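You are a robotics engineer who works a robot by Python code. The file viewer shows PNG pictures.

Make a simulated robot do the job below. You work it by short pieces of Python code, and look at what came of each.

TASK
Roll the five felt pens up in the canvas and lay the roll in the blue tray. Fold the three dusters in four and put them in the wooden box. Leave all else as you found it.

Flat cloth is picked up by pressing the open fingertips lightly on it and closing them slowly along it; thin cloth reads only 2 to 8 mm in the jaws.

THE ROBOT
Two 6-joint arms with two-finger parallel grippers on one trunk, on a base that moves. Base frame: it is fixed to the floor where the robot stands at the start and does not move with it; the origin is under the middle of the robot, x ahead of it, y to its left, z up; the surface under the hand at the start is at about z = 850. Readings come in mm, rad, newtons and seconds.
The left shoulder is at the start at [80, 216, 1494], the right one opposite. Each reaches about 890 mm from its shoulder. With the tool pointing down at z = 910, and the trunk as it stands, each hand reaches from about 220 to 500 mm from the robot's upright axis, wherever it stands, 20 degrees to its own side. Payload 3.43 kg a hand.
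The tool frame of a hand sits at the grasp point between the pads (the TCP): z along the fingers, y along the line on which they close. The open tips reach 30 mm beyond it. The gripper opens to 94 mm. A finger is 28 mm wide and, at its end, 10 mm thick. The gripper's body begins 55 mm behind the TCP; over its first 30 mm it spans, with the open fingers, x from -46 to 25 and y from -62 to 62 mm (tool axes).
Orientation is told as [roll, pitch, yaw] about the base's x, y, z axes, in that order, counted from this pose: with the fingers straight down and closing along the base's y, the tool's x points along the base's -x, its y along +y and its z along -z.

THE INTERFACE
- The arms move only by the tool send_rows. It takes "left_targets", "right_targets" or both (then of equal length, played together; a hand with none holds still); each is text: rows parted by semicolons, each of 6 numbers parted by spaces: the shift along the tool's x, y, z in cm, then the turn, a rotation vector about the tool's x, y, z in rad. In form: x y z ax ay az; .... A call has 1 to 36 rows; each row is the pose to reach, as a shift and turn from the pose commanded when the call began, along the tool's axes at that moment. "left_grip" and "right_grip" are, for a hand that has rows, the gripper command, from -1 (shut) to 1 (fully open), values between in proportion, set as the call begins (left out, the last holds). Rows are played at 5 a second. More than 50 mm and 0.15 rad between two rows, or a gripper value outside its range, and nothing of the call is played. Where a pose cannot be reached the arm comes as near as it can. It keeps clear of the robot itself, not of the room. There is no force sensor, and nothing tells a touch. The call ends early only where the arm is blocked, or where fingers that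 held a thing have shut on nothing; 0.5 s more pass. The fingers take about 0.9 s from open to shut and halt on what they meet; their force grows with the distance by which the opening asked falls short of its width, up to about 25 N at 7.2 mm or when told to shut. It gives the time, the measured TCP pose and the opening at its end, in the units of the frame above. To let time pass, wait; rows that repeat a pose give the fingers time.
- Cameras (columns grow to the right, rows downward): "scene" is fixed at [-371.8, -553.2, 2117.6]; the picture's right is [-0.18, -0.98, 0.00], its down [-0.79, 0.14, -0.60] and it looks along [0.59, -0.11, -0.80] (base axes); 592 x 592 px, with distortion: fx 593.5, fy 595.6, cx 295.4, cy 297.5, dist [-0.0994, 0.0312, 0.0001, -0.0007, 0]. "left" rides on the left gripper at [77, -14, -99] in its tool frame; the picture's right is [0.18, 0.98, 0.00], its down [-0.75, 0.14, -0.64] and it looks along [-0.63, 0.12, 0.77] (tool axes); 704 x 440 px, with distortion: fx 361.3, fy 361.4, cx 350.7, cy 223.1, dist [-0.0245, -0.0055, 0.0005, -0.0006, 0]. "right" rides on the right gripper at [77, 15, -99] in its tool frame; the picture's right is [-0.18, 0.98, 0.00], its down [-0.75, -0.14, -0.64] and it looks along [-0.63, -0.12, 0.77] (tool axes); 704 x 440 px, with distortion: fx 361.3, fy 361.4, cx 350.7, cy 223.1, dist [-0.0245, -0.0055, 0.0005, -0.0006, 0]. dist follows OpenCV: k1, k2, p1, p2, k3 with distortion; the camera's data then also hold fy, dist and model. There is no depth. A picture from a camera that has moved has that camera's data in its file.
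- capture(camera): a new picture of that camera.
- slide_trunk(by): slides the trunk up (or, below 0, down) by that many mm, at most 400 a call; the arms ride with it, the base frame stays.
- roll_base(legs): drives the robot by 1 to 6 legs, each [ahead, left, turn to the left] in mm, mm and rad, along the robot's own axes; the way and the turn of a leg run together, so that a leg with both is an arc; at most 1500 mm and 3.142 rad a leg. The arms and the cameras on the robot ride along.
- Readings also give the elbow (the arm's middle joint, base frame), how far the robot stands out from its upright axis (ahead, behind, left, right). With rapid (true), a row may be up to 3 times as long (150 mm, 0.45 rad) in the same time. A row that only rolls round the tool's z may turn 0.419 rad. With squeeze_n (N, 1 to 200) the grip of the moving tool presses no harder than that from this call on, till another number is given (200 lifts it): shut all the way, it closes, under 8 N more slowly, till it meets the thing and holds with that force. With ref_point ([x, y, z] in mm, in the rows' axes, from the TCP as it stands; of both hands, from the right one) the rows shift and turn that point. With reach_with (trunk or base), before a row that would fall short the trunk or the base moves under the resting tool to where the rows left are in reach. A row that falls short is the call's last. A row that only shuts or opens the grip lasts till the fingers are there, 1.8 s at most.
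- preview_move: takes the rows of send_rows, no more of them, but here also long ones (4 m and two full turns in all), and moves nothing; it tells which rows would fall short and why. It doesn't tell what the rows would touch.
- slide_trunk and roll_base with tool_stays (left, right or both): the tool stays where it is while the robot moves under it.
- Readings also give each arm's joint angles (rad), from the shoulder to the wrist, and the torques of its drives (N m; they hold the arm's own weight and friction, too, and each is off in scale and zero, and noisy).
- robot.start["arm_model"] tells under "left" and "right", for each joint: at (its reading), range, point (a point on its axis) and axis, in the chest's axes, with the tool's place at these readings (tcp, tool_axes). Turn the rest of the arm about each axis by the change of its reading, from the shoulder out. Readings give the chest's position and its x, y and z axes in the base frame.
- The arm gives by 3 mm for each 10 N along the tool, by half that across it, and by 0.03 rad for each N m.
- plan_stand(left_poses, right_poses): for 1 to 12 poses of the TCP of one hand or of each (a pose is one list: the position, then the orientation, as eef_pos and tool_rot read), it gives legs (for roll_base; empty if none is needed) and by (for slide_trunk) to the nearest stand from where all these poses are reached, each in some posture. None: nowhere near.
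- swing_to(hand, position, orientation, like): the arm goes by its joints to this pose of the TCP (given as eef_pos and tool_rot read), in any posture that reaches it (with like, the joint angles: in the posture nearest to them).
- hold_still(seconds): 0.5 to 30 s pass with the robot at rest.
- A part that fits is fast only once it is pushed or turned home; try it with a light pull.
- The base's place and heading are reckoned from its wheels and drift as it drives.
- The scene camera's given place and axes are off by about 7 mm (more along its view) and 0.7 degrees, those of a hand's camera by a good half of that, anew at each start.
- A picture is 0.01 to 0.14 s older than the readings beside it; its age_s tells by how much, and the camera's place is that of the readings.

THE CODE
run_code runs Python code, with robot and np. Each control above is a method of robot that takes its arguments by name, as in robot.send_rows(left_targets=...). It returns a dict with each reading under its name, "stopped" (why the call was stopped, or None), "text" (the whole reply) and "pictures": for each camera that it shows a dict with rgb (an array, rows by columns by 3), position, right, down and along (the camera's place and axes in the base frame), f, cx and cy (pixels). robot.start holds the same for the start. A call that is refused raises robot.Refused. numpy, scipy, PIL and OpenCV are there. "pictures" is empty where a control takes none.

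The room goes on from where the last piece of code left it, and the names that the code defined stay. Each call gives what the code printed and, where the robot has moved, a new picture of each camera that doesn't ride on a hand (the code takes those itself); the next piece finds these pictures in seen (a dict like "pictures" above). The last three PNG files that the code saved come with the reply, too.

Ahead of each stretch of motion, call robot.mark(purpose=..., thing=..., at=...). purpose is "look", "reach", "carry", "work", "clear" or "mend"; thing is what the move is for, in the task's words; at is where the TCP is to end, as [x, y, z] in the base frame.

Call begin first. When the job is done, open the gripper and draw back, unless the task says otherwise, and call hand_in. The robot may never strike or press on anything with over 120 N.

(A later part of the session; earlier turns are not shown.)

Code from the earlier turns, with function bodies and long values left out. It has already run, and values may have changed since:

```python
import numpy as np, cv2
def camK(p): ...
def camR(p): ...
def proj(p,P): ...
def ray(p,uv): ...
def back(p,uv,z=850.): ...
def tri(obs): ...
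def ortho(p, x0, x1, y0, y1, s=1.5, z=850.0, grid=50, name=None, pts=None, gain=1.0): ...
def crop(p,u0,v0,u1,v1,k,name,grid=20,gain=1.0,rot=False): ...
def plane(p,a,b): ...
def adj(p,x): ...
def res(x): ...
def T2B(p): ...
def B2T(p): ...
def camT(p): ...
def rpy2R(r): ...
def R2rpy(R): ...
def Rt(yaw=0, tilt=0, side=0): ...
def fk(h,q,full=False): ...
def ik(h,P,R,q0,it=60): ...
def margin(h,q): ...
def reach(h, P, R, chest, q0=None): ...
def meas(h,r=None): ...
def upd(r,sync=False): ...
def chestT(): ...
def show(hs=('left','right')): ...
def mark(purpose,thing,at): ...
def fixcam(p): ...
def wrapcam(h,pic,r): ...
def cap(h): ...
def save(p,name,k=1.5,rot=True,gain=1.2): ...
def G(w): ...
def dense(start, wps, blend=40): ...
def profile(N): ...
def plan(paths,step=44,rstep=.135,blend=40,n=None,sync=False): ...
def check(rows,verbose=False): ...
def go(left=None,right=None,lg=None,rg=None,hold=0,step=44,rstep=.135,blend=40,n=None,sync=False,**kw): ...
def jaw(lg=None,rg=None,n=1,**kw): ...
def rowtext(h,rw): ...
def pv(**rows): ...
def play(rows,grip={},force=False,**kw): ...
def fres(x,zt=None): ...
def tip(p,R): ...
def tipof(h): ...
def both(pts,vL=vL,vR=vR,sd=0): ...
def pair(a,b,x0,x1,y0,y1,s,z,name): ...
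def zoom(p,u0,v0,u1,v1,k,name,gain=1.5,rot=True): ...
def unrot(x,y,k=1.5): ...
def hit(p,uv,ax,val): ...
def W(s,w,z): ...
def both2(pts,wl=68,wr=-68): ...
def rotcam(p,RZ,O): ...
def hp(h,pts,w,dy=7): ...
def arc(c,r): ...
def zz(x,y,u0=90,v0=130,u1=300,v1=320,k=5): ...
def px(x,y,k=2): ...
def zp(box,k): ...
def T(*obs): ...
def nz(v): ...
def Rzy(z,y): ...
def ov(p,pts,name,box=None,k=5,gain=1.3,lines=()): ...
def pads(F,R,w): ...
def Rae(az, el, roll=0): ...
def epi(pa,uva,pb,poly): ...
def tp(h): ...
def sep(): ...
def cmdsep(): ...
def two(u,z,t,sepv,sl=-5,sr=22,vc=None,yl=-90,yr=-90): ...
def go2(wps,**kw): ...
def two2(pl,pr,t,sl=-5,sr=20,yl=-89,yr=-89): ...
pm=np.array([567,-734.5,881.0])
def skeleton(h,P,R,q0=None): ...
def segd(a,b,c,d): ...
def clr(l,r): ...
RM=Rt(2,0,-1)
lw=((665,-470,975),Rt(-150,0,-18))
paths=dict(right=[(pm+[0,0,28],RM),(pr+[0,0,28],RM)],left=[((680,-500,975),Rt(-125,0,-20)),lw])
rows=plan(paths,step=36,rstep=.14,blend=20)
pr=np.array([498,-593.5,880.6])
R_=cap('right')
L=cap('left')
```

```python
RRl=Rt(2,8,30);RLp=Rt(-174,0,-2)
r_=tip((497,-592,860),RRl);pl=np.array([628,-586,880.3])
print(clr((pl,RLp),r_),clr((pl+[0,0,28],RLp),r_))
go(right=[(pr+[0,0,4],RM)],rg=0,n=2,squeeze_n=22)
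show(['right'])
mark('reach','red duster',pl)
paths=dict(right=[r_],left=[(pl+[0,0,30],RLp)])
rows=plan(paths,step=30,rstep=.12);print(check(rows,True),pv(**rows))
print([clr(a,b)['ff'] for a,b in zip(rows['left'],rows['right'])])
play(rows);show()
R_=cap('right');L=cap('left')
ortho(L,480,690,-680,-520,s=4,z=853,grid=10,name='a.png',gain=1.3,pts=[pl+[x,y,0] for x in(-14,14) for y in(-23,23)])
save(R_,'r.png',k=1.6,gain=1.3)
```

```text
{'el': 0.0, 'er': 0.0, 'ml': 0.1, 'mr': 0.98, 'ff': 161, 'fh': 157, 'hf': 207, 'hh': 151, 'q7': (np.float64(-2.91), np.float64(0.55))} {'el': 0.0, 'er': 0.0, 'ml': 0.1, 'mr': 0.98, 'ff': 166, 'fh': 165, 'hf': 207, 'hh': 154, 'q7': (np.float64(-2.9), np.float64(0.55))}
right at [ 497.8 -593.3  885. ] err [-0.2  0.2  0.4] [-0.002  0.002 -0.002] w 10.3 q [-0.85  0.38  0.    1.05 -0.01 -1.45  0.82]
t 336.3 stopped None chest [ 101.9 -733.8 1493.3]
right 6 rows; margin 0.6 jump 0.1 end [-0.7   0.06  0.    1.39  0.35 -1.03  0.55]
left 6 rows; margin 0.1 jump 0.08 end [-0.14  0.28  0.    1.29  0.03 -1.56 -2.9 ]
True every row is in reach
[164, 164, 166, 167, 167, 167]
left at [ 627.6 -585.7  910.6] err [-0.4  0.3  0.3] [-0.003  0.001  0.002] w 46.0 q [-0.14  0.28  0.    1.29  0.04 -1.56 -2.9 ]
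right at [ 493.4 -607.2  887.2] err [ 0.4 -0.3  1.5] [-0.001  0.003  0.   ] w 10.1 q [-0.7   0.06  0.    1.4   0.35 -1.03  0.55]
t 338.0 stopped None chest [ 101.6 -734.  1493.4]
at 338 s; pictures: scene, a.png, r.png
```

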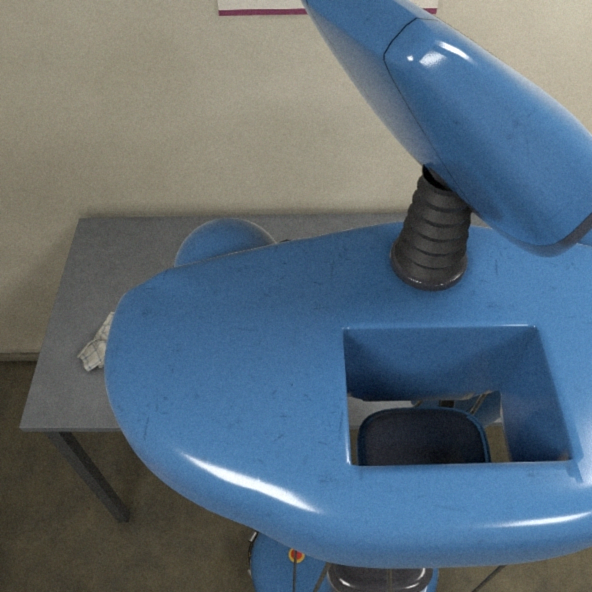

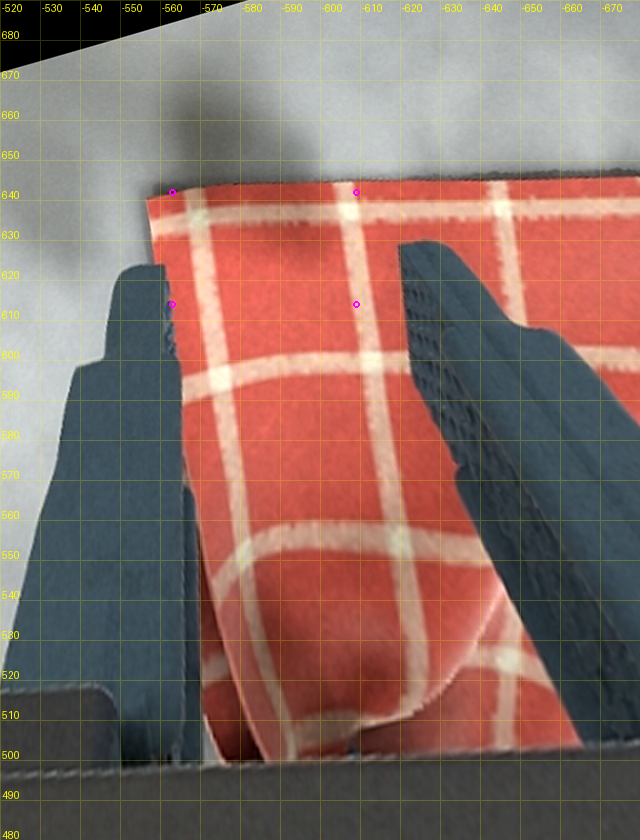

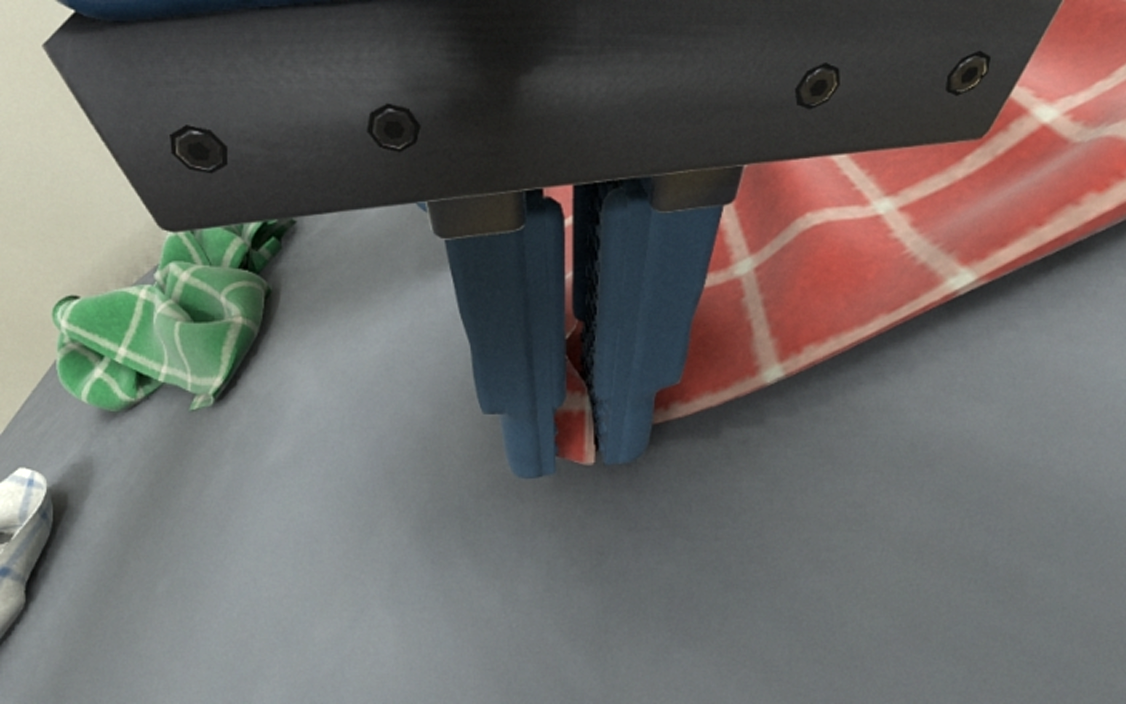

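```python
Ra=Rt(-174,0,4)
p0=tip((625,-576,853.0),Ra)[0]
go(left=[(p0+[0,0,5],Ra),(p0,Ra),(p0+[1,-13,0],Ra)],step=12,blend=2)
show(['left'])
L=cap('left');zoom(L,200,30,500,300,3.5,'a.png',gain=1.3)
```

```text
left at [ 625.5 -590.9  884.7] err [-0.5  0.2  1.8] [-0.002  0.002 -0.   ] w 45.8 q [-0.2   0.3   0.    1.17 -0.07 -1.48 -2.84]
t 339.3 stopped None chest [ 101.2 -734.1 1493.4]
at 339 s; pictures: scene, a.png
```

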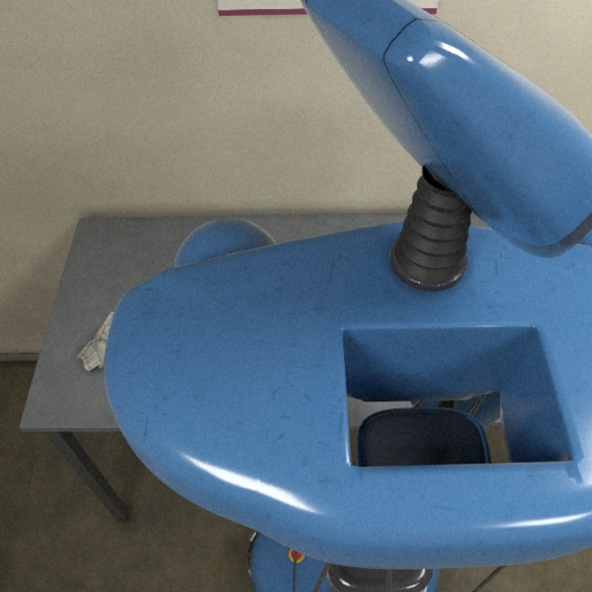

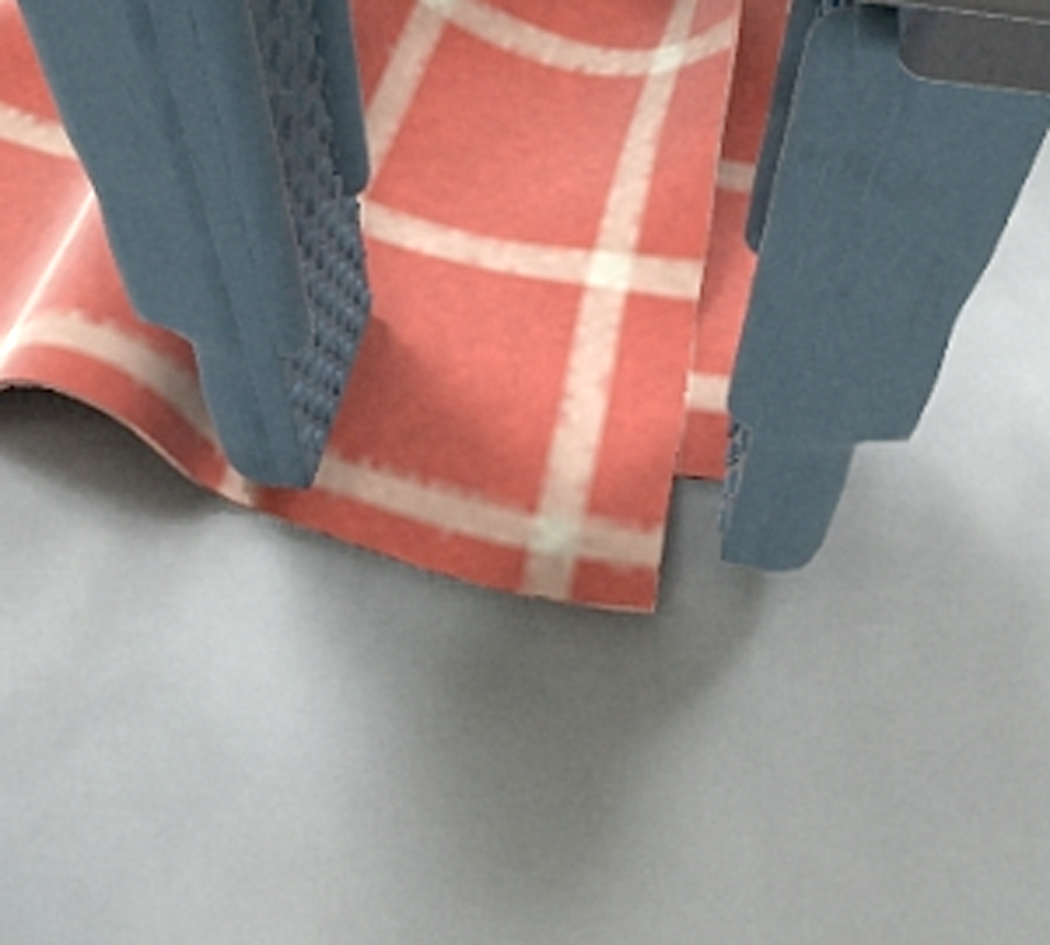

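```python
Rb_=Rt(-174,0,-2)
p1=tip((626,-588,850.6),Rb_)[0]
go(left=[(p1,Rb_)],n=2)
show(['left'])
L=cap('left');zoom(L,200,30,500,300,3.5,'a.png',gain=1.3)
jaw(lg=0,squeeze_n=7)
show(['left'])
L=cap('left');zoom(L,200,30,500,300,3.5,'b.png',gain=1.3)
```

```text
left at [ 626.2 -587.3  882.5] err [ 0.2 -0.4  1.9] [ 0.002  0.002 -0.001] w 46.0 q [-0.14  0.29  0.    1.18  0.03 -1.47 -2.9 ]
t 340.0 stopped None chest [ 101.2 -733.9 1493.4]
left at [ 626.5 -586.8  882.8] err [0.5 0.1 2.2] [-0.002 -0.004 -0.002] w 4.6 q [-0.14  0.28  0.    1.19  0.04 -1.46 -2.9 ]
t 344.2 stopped None chest [ 101.2 -734.1 1493.4]
at 344 s; pictures: scene, a.png, b.png
```

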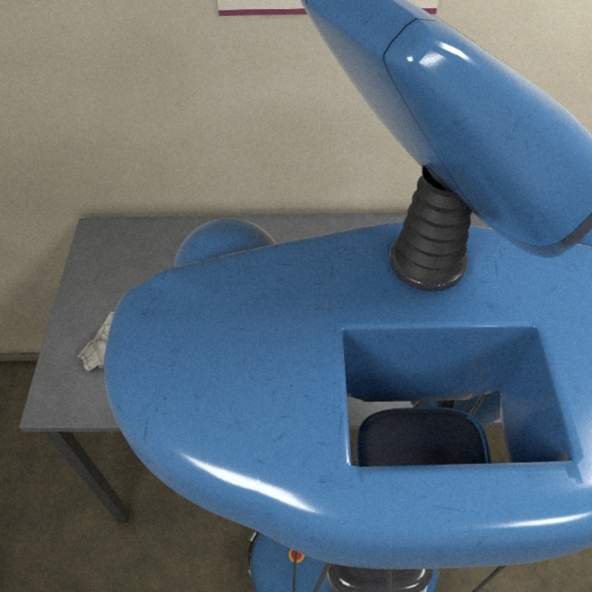

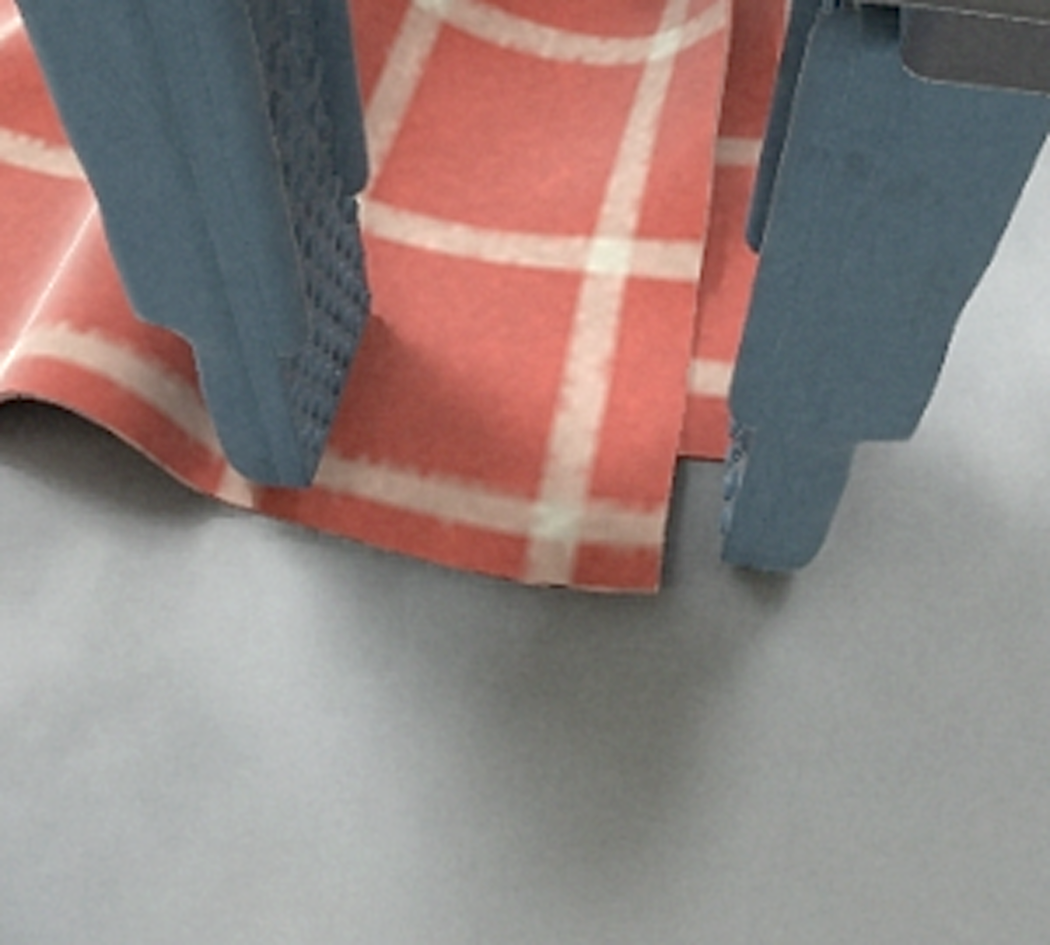

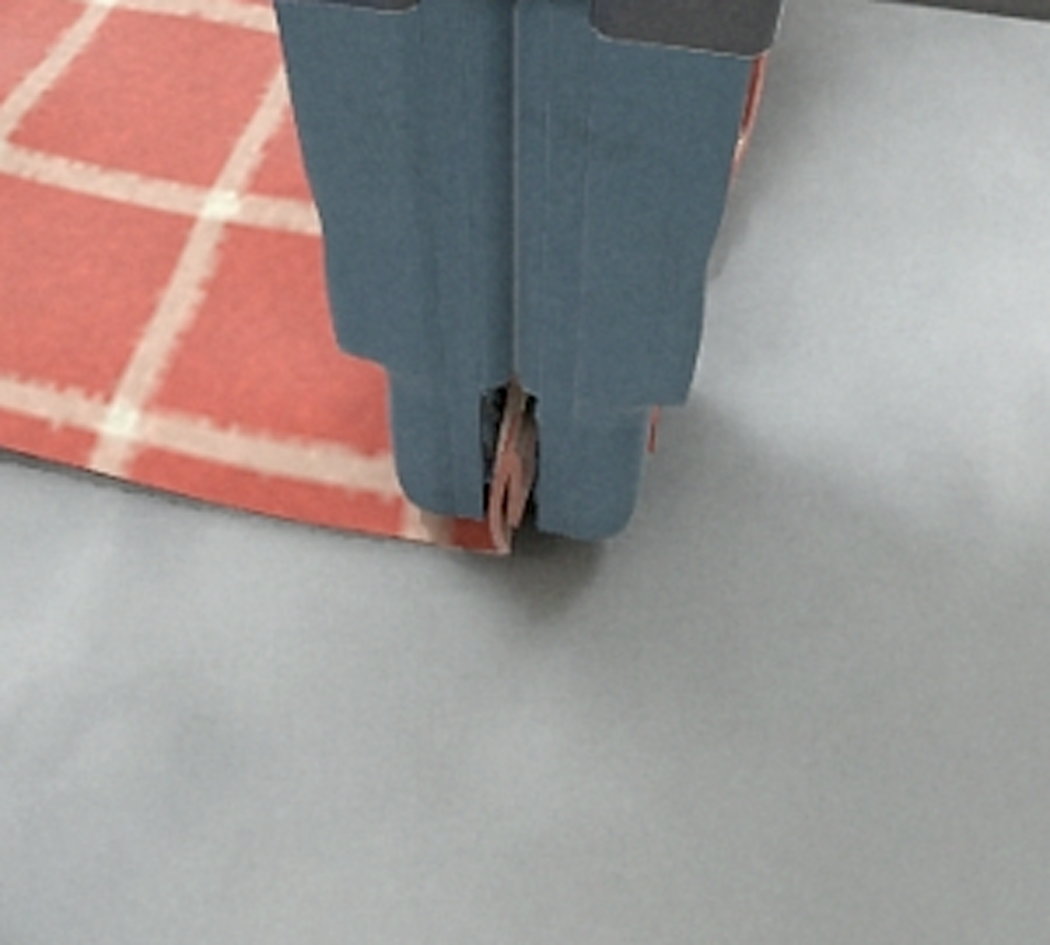

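```python
def fold2(v,z,du=0,sl=-2,sr=30,dz=0,dvr=-6):
    return tip((628+du*1.0,v,z),Rt(-176,0,sl)),tip((497+du*.8,v+dvr,z+dz),Rt(2,8,sr))
mark('work','red duster',fold2(-852,862,12,-15,25)[0][0])
go(left=[(p1+[0,0,4],None)],lg=0,n=2,squeeze_n=22)
wps=[fold2(-605,895,3,-4),fold2(-665,945,6,-8)]
rows=plan(dict(left=[w[0] for w in wps],right=[w[1] for w in wps]),step=26,sync=True,blend=25);print(check(rows,True),pv(**rows))
try: play(rows)
except RuntimeError as e: print(e)
show()
R_=cap('right');save(R_,'r.png',k=1.6,gain=1.3);L=cap('left');save(L,'l.png',k=1.6,gain=1.3)
```

```text
left 6 rows; margin 0.09 jump 0.07 end [-0.25  0.32  0.    1.42  0.14 -1.7  -2.8 ]
right 6 rows; margin 0.65 jump 0.1 end [-0.51 -0.07  0.    1.81  0.39 -1.36  0.47]
True every row is in reach
left at [ 633.8 -661.   975.4] err [-0.2 -0.2  0.7] [0.001 0.    0.002] w 3.6 q [-0.25  0.32  0.    1.43  0.14 -1.71 -2.8 ]
right at [ 497.7 -686.4  972.1] err [-0.1 -0.5  1.4] [-0.     0.004  0.   ] w 10.1 q [-0.5  -0.07  0.    1.82  0.39 -1.37  0.47]
t 346.7 stopped None chest [ 101.6 -734.2 1493.4]
at 347 s; pictures: scene, r.png, l.png
```

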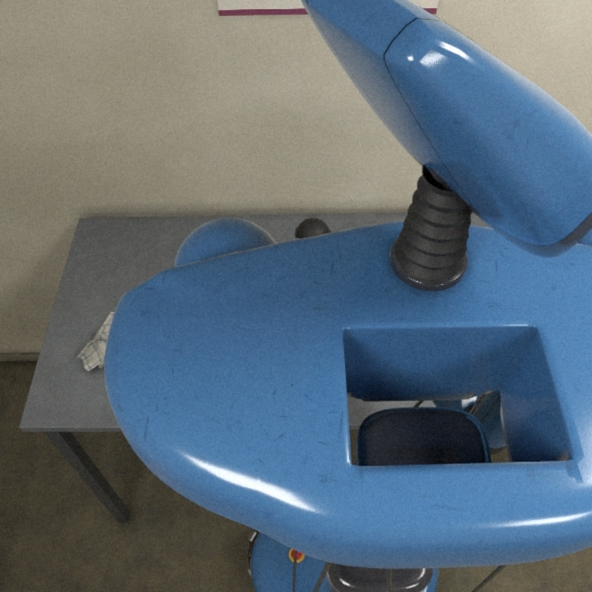

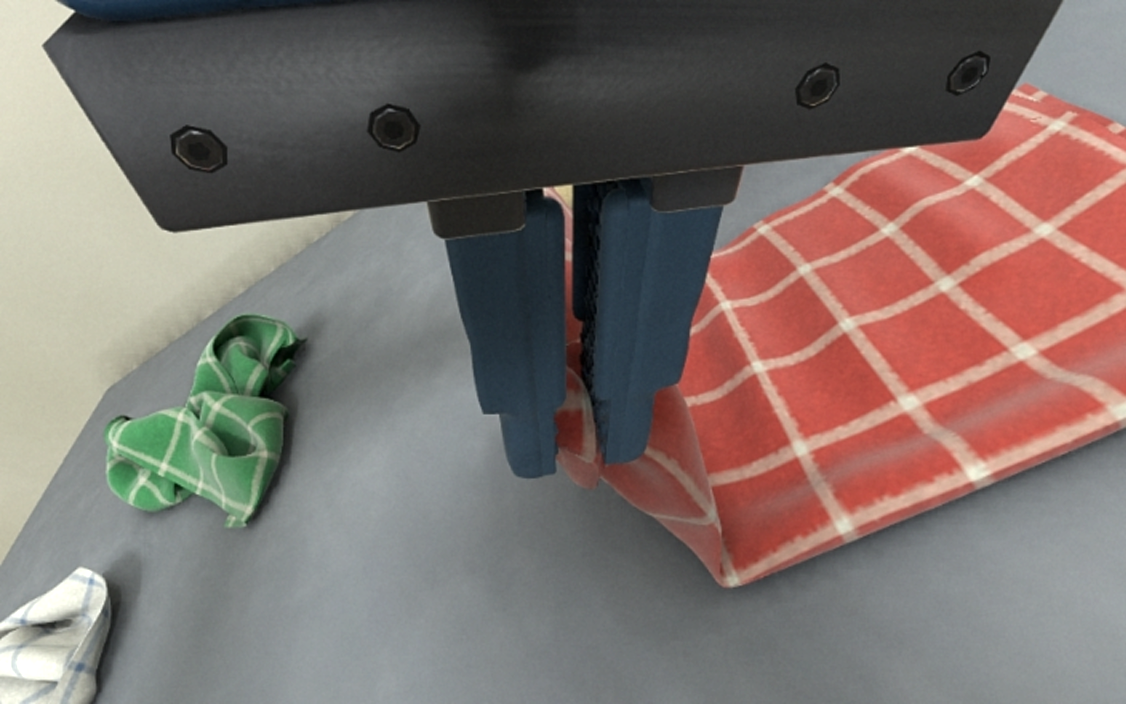

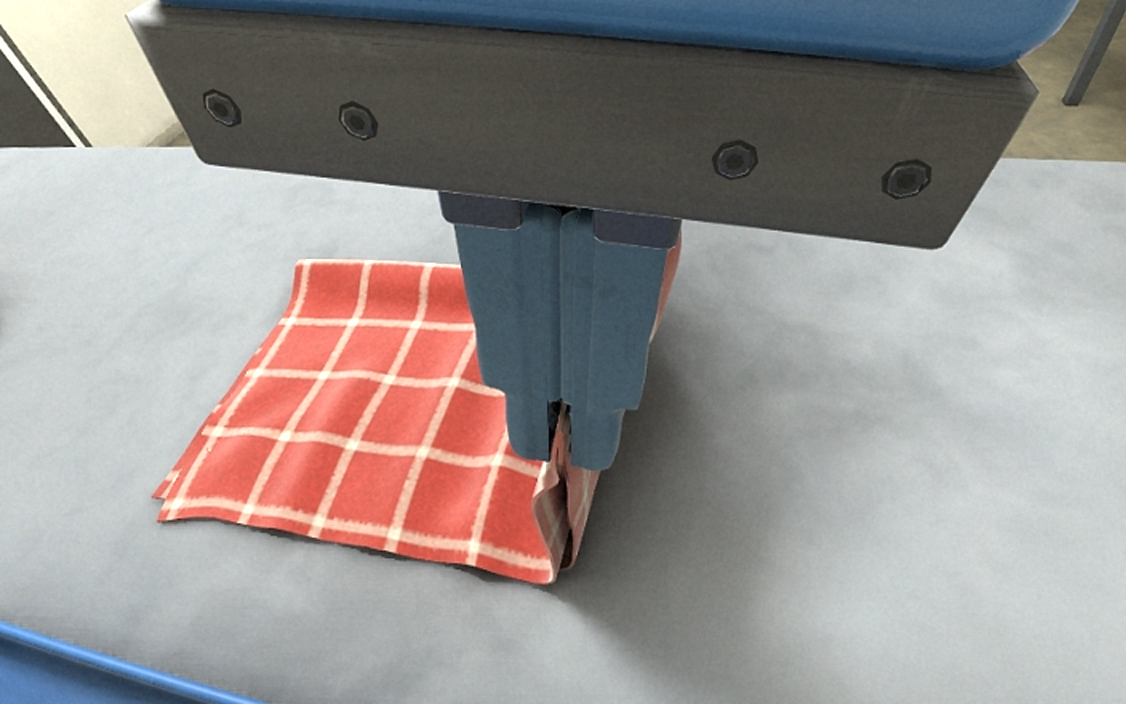

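```python
for n_,q in [('top corner',(158,521)),('bot corner',(152,498)),('spine',(298,261))]: print(n_,back(L,px(*q,1.6),853 if n_!='spine' else 860).round(1))
wps=[fold2(-740,955,9,-11),fold2(-810,925,12,-13,27),fold2(-848,885,14,-15,25)]
rows=plan(dict(left=[w[0] for w in wps],right=[w[1] for w in wps]),step=26,sync=True,blend=30);print(check(rows,True),pv(**rows))
try: play(rows)
except RuntimeError as e: print(e)
show()
R_=cap('right');save(R_,'r.png',k=1.6,gain=1.3);L=cap('left');save(L,'l.png',k=1.6,gain=1.3)
pair(L,R_,450,700,-940,-690,3,855,'a.png')
```

```text
top corner [ 660.8 -863.5  853. ]
bot corner [ 651.7 -875.4  853. ]
spine [ 491.5 -892.1  860. ]
left 10 rows; margin 0.22 jump 0.12 end [-0.53  0.58  0.    0.79  0.24 -1.25 -2.61]
right 10 rows; margin 0.51 jump 0.07 end [ 0.02 -0.17  0.    1.75  0.44 -1.45 -0.07]
True every row is in reach
left at [ 642.  -840.6  914.8] err [-0.  -0.4  0.8] [-0.001  0.001 -0.001] w 3.6 q [-0.53  0.58  0.    0.8   0.24 -1.25 -2.61]
right at [ 503.9 -866.7  912. ] err [-0.2 -0.   0.1] [0.005 0.005 0.003] w 10.1 q [ 0.02 -0.17  0.    1.74  0.44 -1.46 -0.08]
t 349.2 stopped None chest [ 101.7 -734.1 1493.4]
at 349 s; pictures: scene, r.png, l.png, a.png
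```

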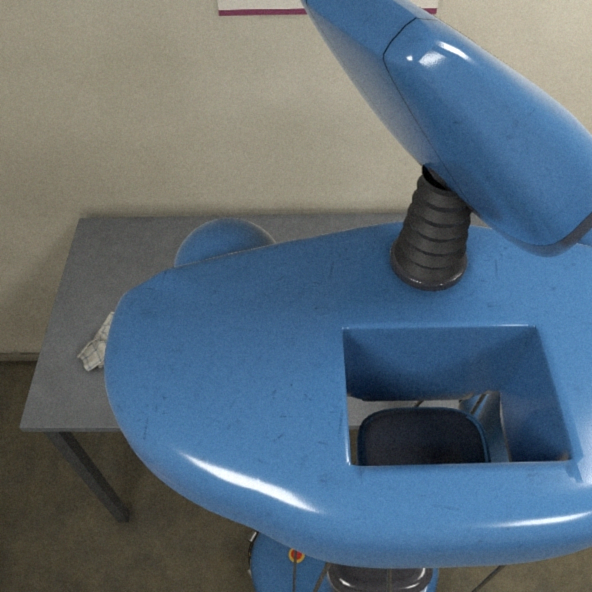

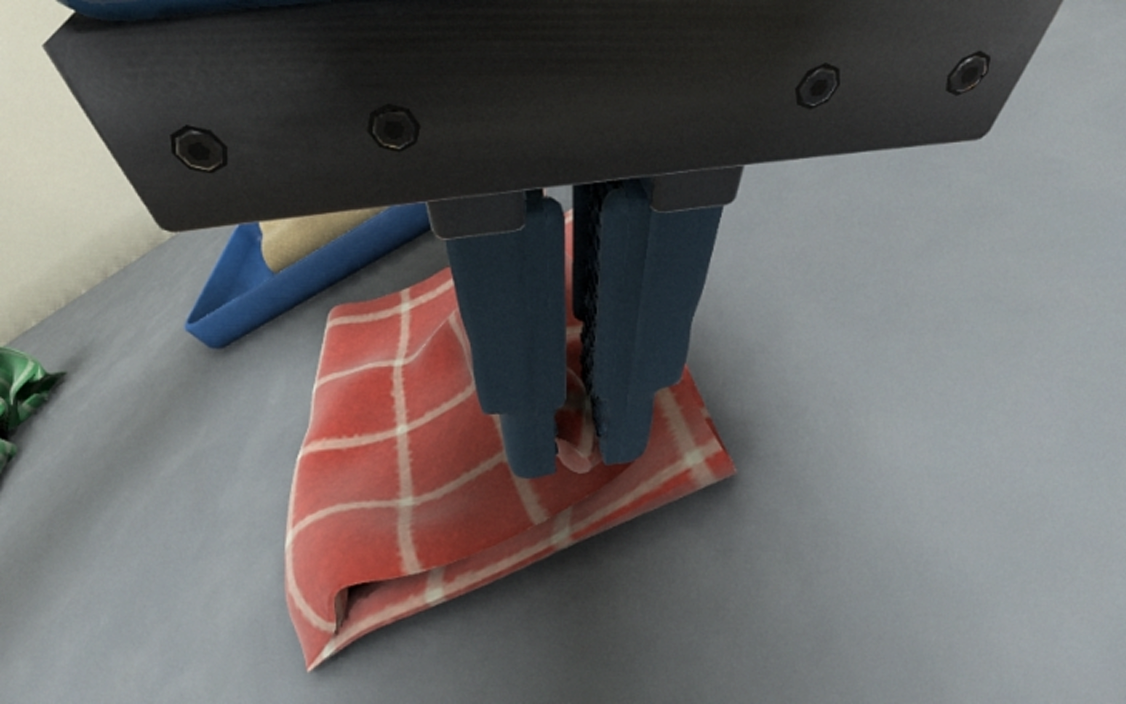

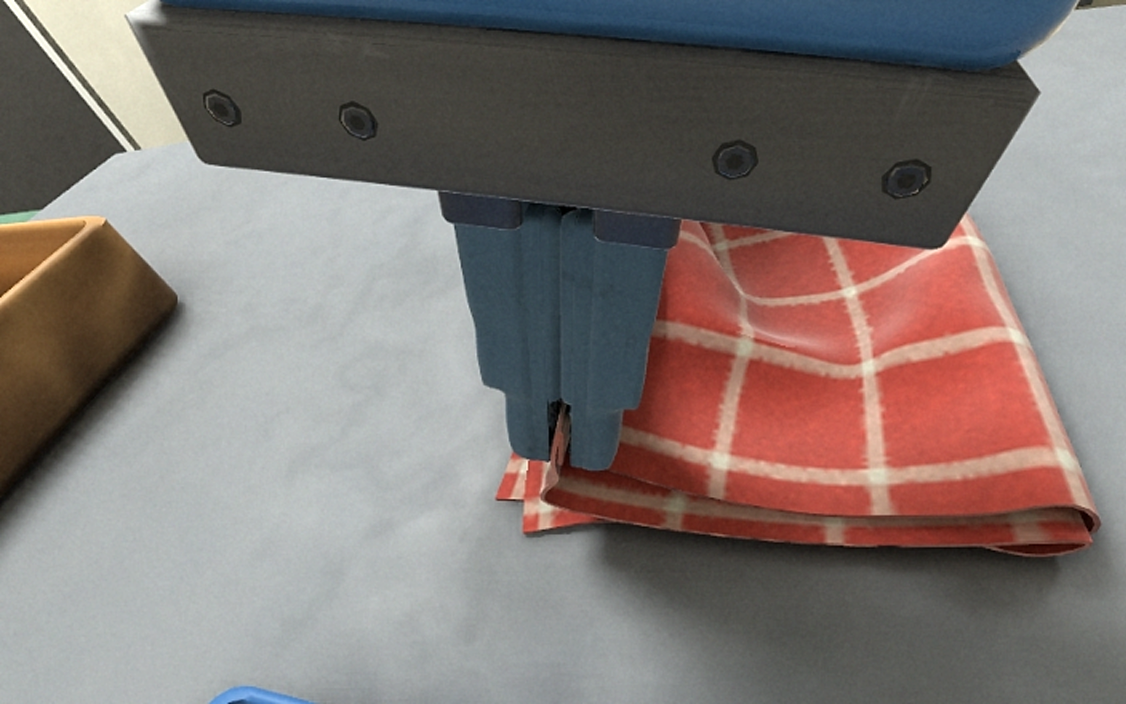

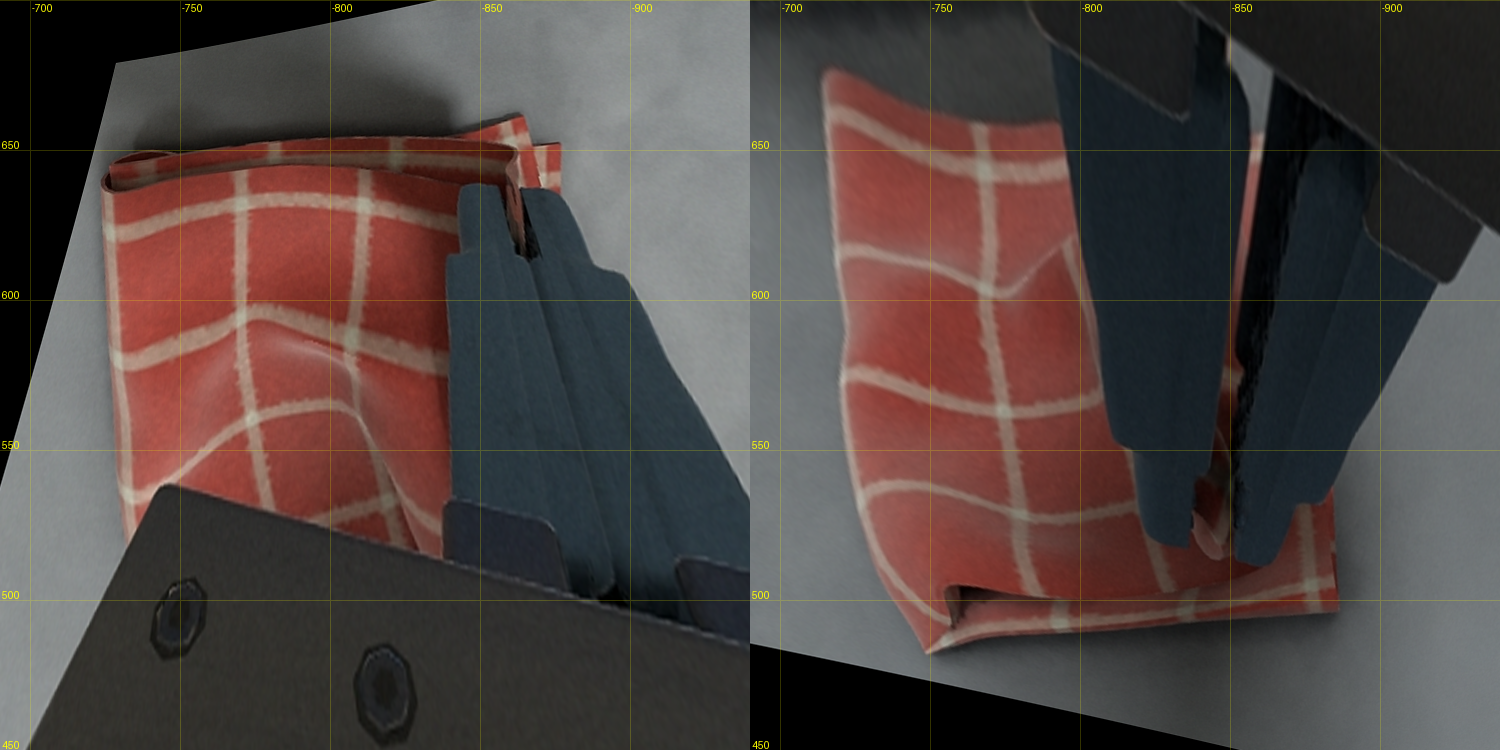

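```python
go2([fold2(-842,863,14,-12,22,dz=5,dvr=-8)],step=14)
try: jaw(lg=20,rg=24,n=2,squeeze_n=25)
except RuntimeError as e: print(e)
show()
R_=cap('right');save(R_,'r.png',k=1.6,gain=1.5);L=cap('left');save(L,'l.png',k=1.6,gain=1.3)
```

```text
left at [ 641.2 -836.   893.1] err [-0.8 -0.2  0.8] [-0.002  0.001  0.   ] w 19.6 q [-0.54  0.63  0.    0.64  0.2  -1.17 -2.6 ]
right at [ 503.6 -860.9  895.9] err [-0.5  0.3  0.4] [ 0.004  0.004 -0.   ] w 24.1 q [-0.03 -0.16  0.    1.7   0.39 -1.4  -0.04]
t 351.0 stopped None chest [ 101.7 -734.1 1493.4]
at 351 s; pictures: scene, r.png, l.png
```

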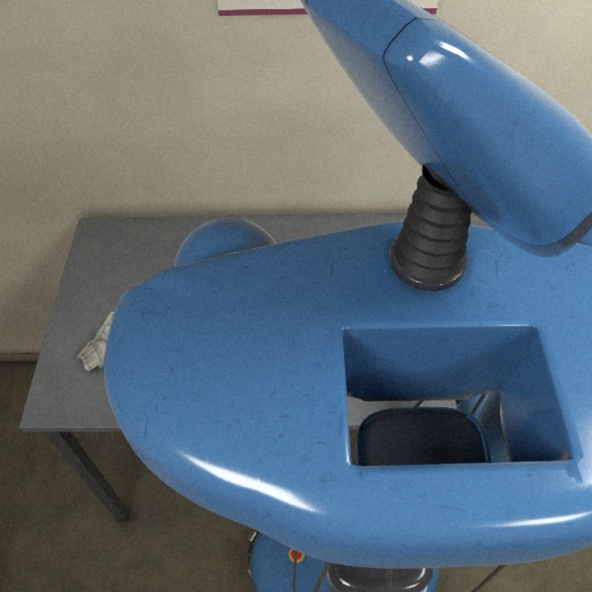

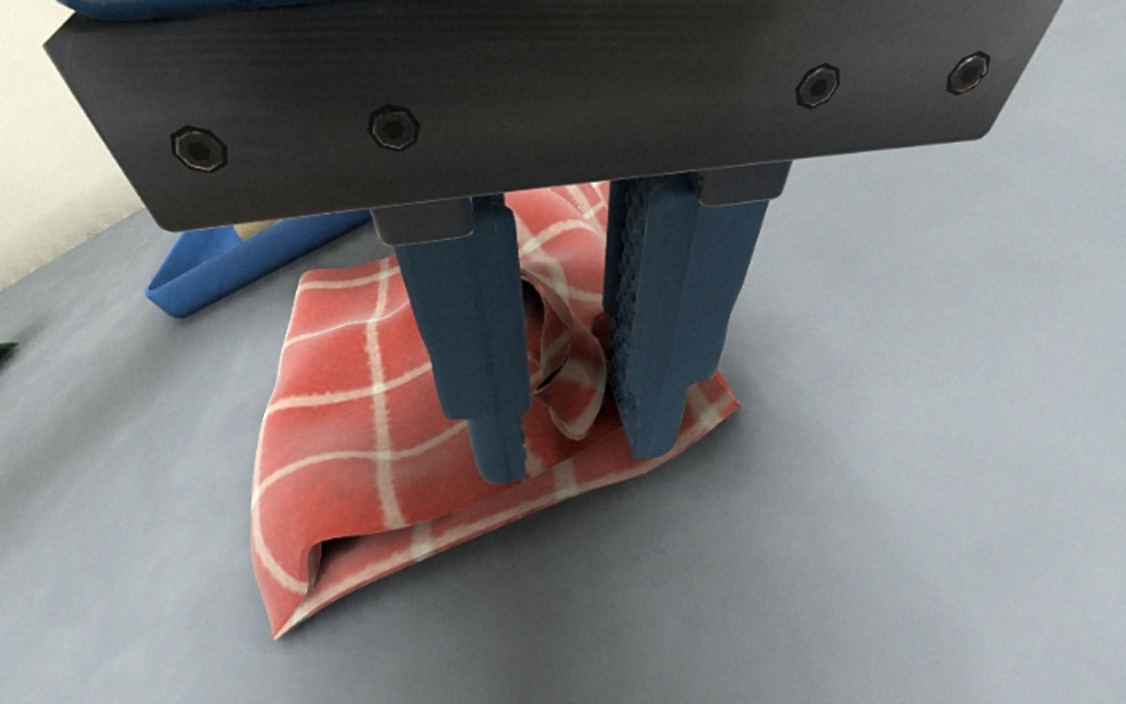

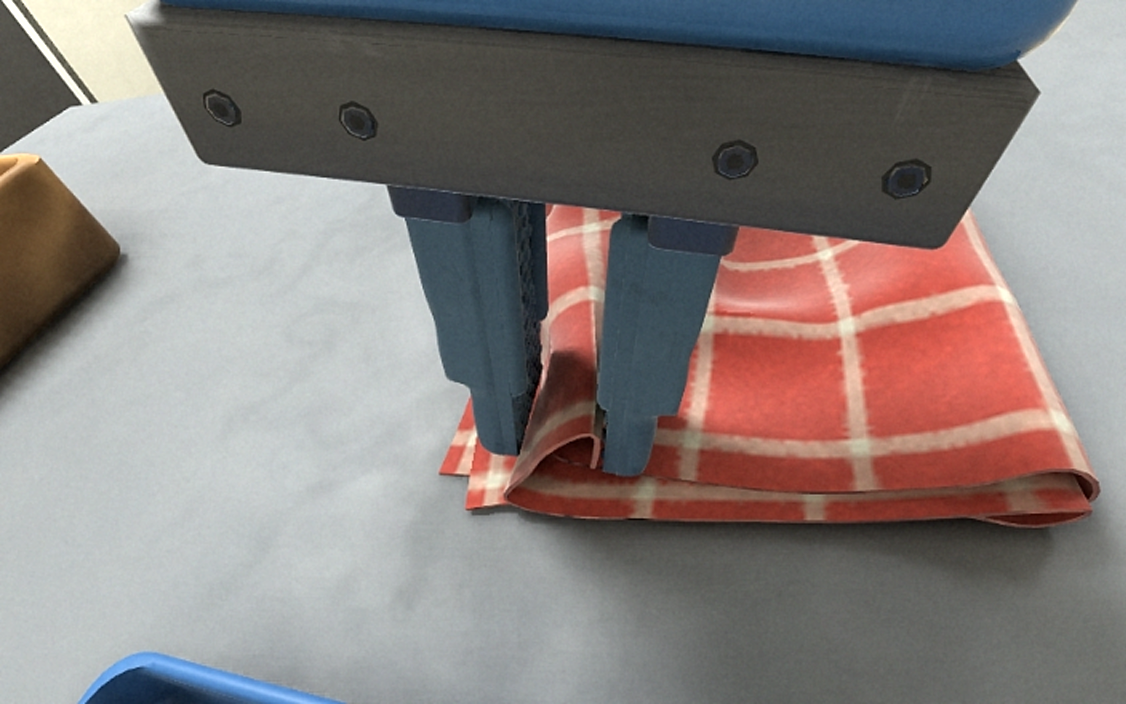

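```python
wps=[fold2(-858,877,14,-12,22,dz=5,dvr=-8),fold2(-886,868,14,-16,18,dz=4,dvr=-12),fold2(-896,872,14,-18,16,dz=4,dvr=-14),fold2(-880,925,12,-18,14,dz=5,dvr=-40)]
mark('clear','red duster',wps[-1][0][0])
rows=plan(dict(left=[w[0] for w in wps],right=[w[1] for w in wps]),step=14,sync=True,blend=10);print(check(rows,True),pv(**rows))
try: play(rows)
except RuntimeError as e: print(e)
show()
R_=cap('right');save(R_,'r.png',k=1.6,gain=1.5);L=cap('left');save(L,'l.png',k=1.6,gain=1.3)
pair(L,R_,450,700,-940,-690,3,857,'a.png')
```

```text
left 10 rows; margin 0.37 jump 0.17 end [-0.57  0.58  0.    0.91  0.27 -1.33 -2.55]
right 10 rows; margin 0.36 jump 0.04 end [ 0.1  -0.17  0.    1.94  0.26 -1.65 -0.09]
True every row is in reach
left at [ 639.4 -870.5  953.4] err [-0.6  0.2 -0.1] [-0.001  0.002 -0.002] w 19.6 q [-0.56  0.58  0.    0.92  0.27 -1.33 -2.56]
right at [ 502.  -927.4  959.5] err [-0.4 -0.1  0.7] [ 0.003 -0.     0.   ] w 24.1 q [ 0.1  -0.17  0.    1.94  0.26 -1.65 -0.1 ]
t 353.5 stopped None chest [ 101.6 -733.9 1493.4]
at 353 s; pictures: scene, r.png, l.png, a.png
```

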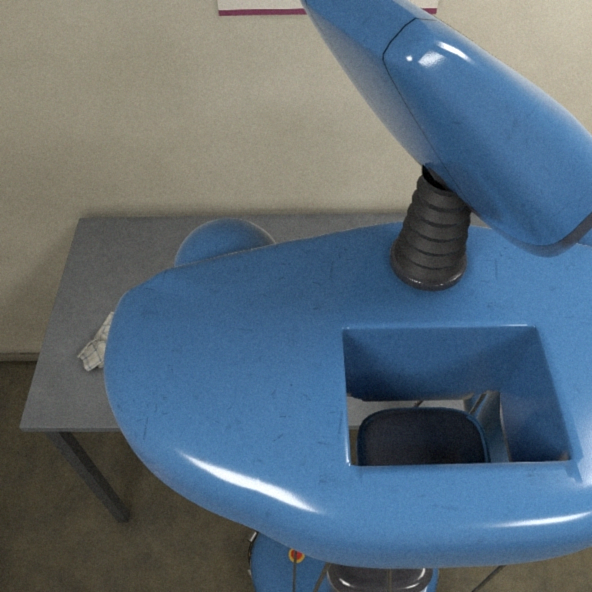

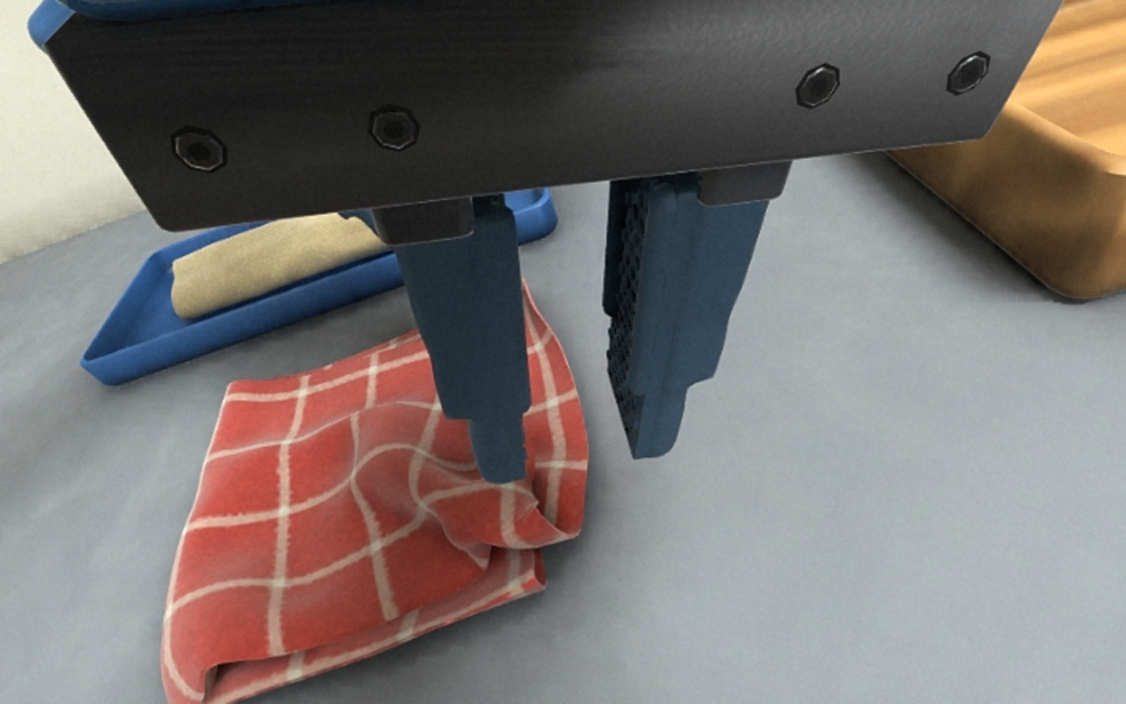

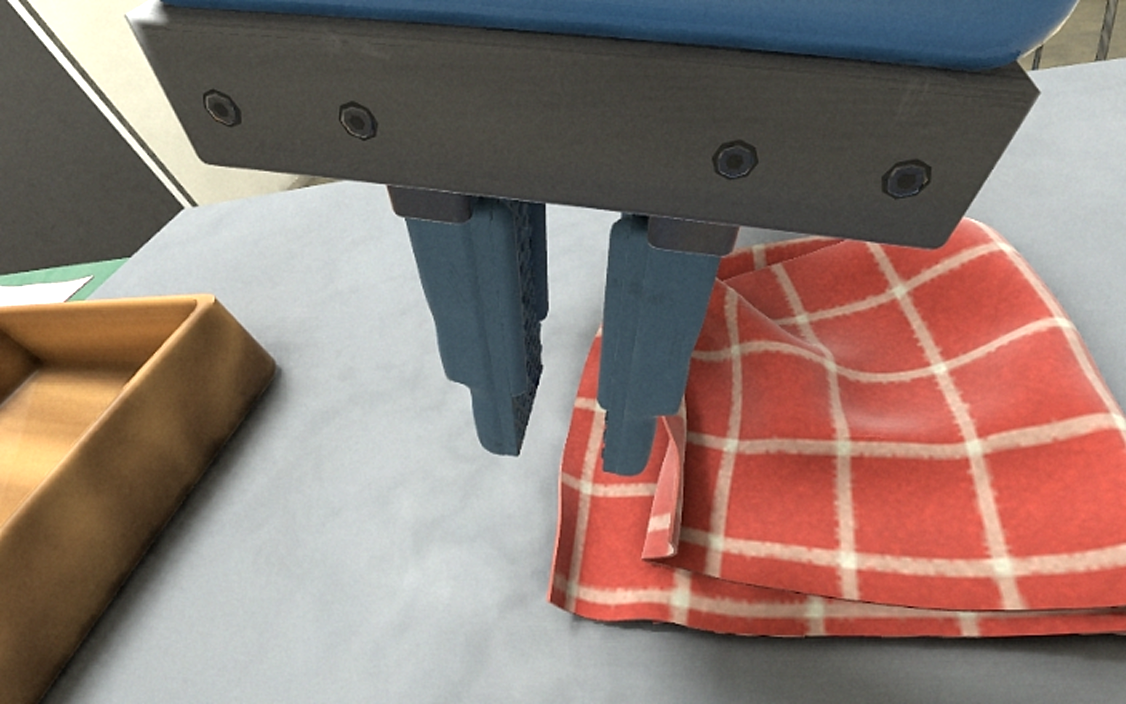

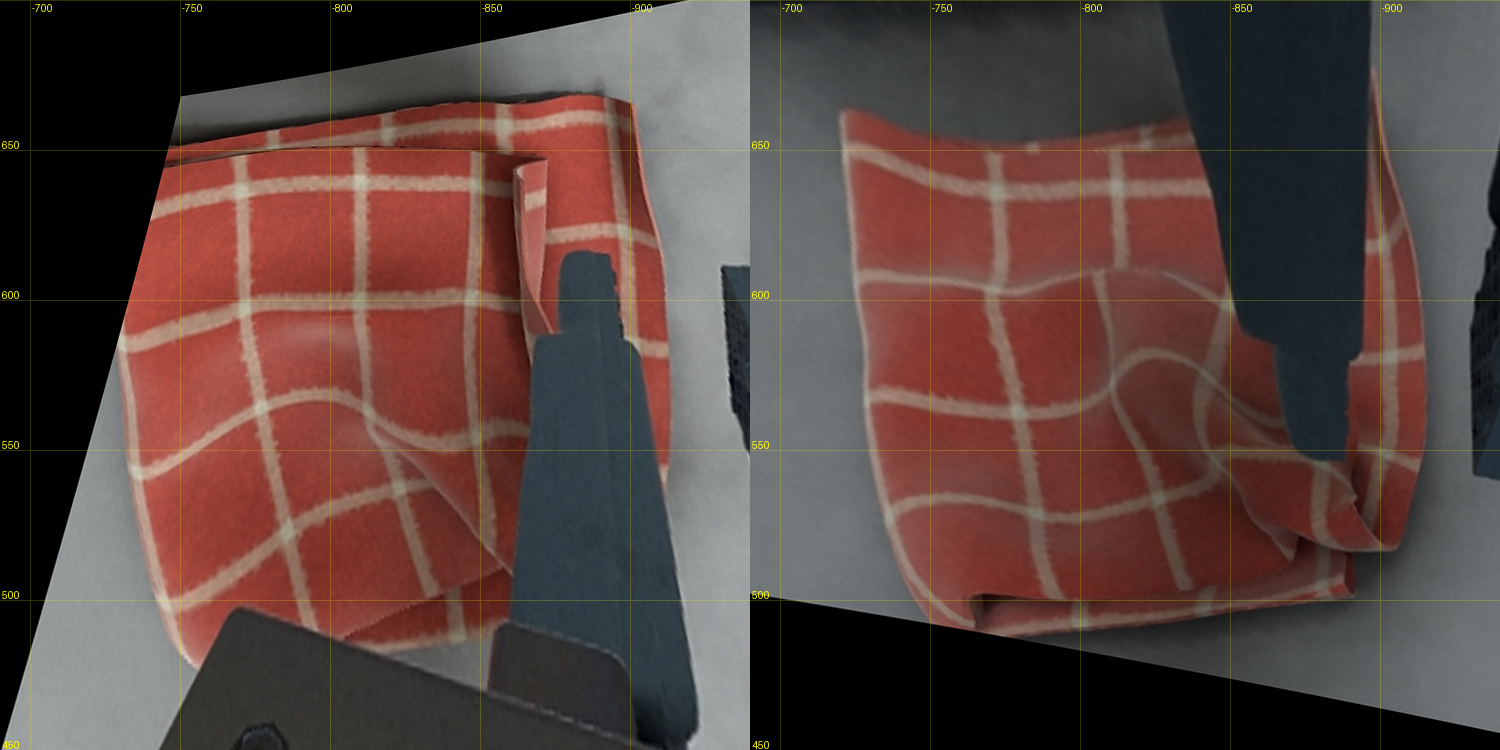

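```python
pf=np.array([570,-741,884.5]);RM=Rt(4,0,-1)
mark('reach','red duster',pf)
paths=dict(left=[((640,-700,975),Rt(-140,0,-20)),((610,-545,950),Rt(-100,0,-22))],right=[((510,-890,965),Rt(2,4,10)),(pf+[0,0,45],RM)])
rows=plan(paths,step=40,rstep=.14);print(check(rows,True),pv(**rows))
print([(c['ff'],c['hh']) for c in [clr(a,b) for a,b in zip(rows['left'],rows['right'])]])
play(rows,{'left':70,'right':46});show()
R_=cap('right');L=cap('left');save(L,'l.png',k=1.6,gain=1.3)
pair(L,R_,450,700,-940,-690,3,860,'a.png')
```

```text
left 11 rows; margin 0.31 jump 0.13 end [ 0.11  0.21  0.    1.45  0.38 -1.7  -1.82]
right 11 rows; margin 0.31 jump 0.09 end [-0.5   0.24  0.    1.4  -0.02 -1.64  0.43]
True every row is in reach
[(232, 171), (234, 175), (239, 180), (243, 187), (249, 195), (251, 199), (253, 202), (255, 206), (258, 211), (261, 216), (263, 219)]
left at [ 609.9 -544.7  949.7] err [-0.1  0.3 -0.3] [-0.003  0.002  0.004] w 70.1 q [ 0.11  0.21  0.    1.45  0.39 -1.7  -1.81]
right at [ 569.6 -740.4  930.2] err [-0.4  0.6  0.7] [-0.002  0.004  0.003] w 46.2 q [-0.5   0.24  0.    1.4  -0.01 -1.65  0.43]
t 356.0 stopped None chest [ 101.8 -733.7 1493.4]
at 356 s; pictures: scene, l.png, a.png
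```

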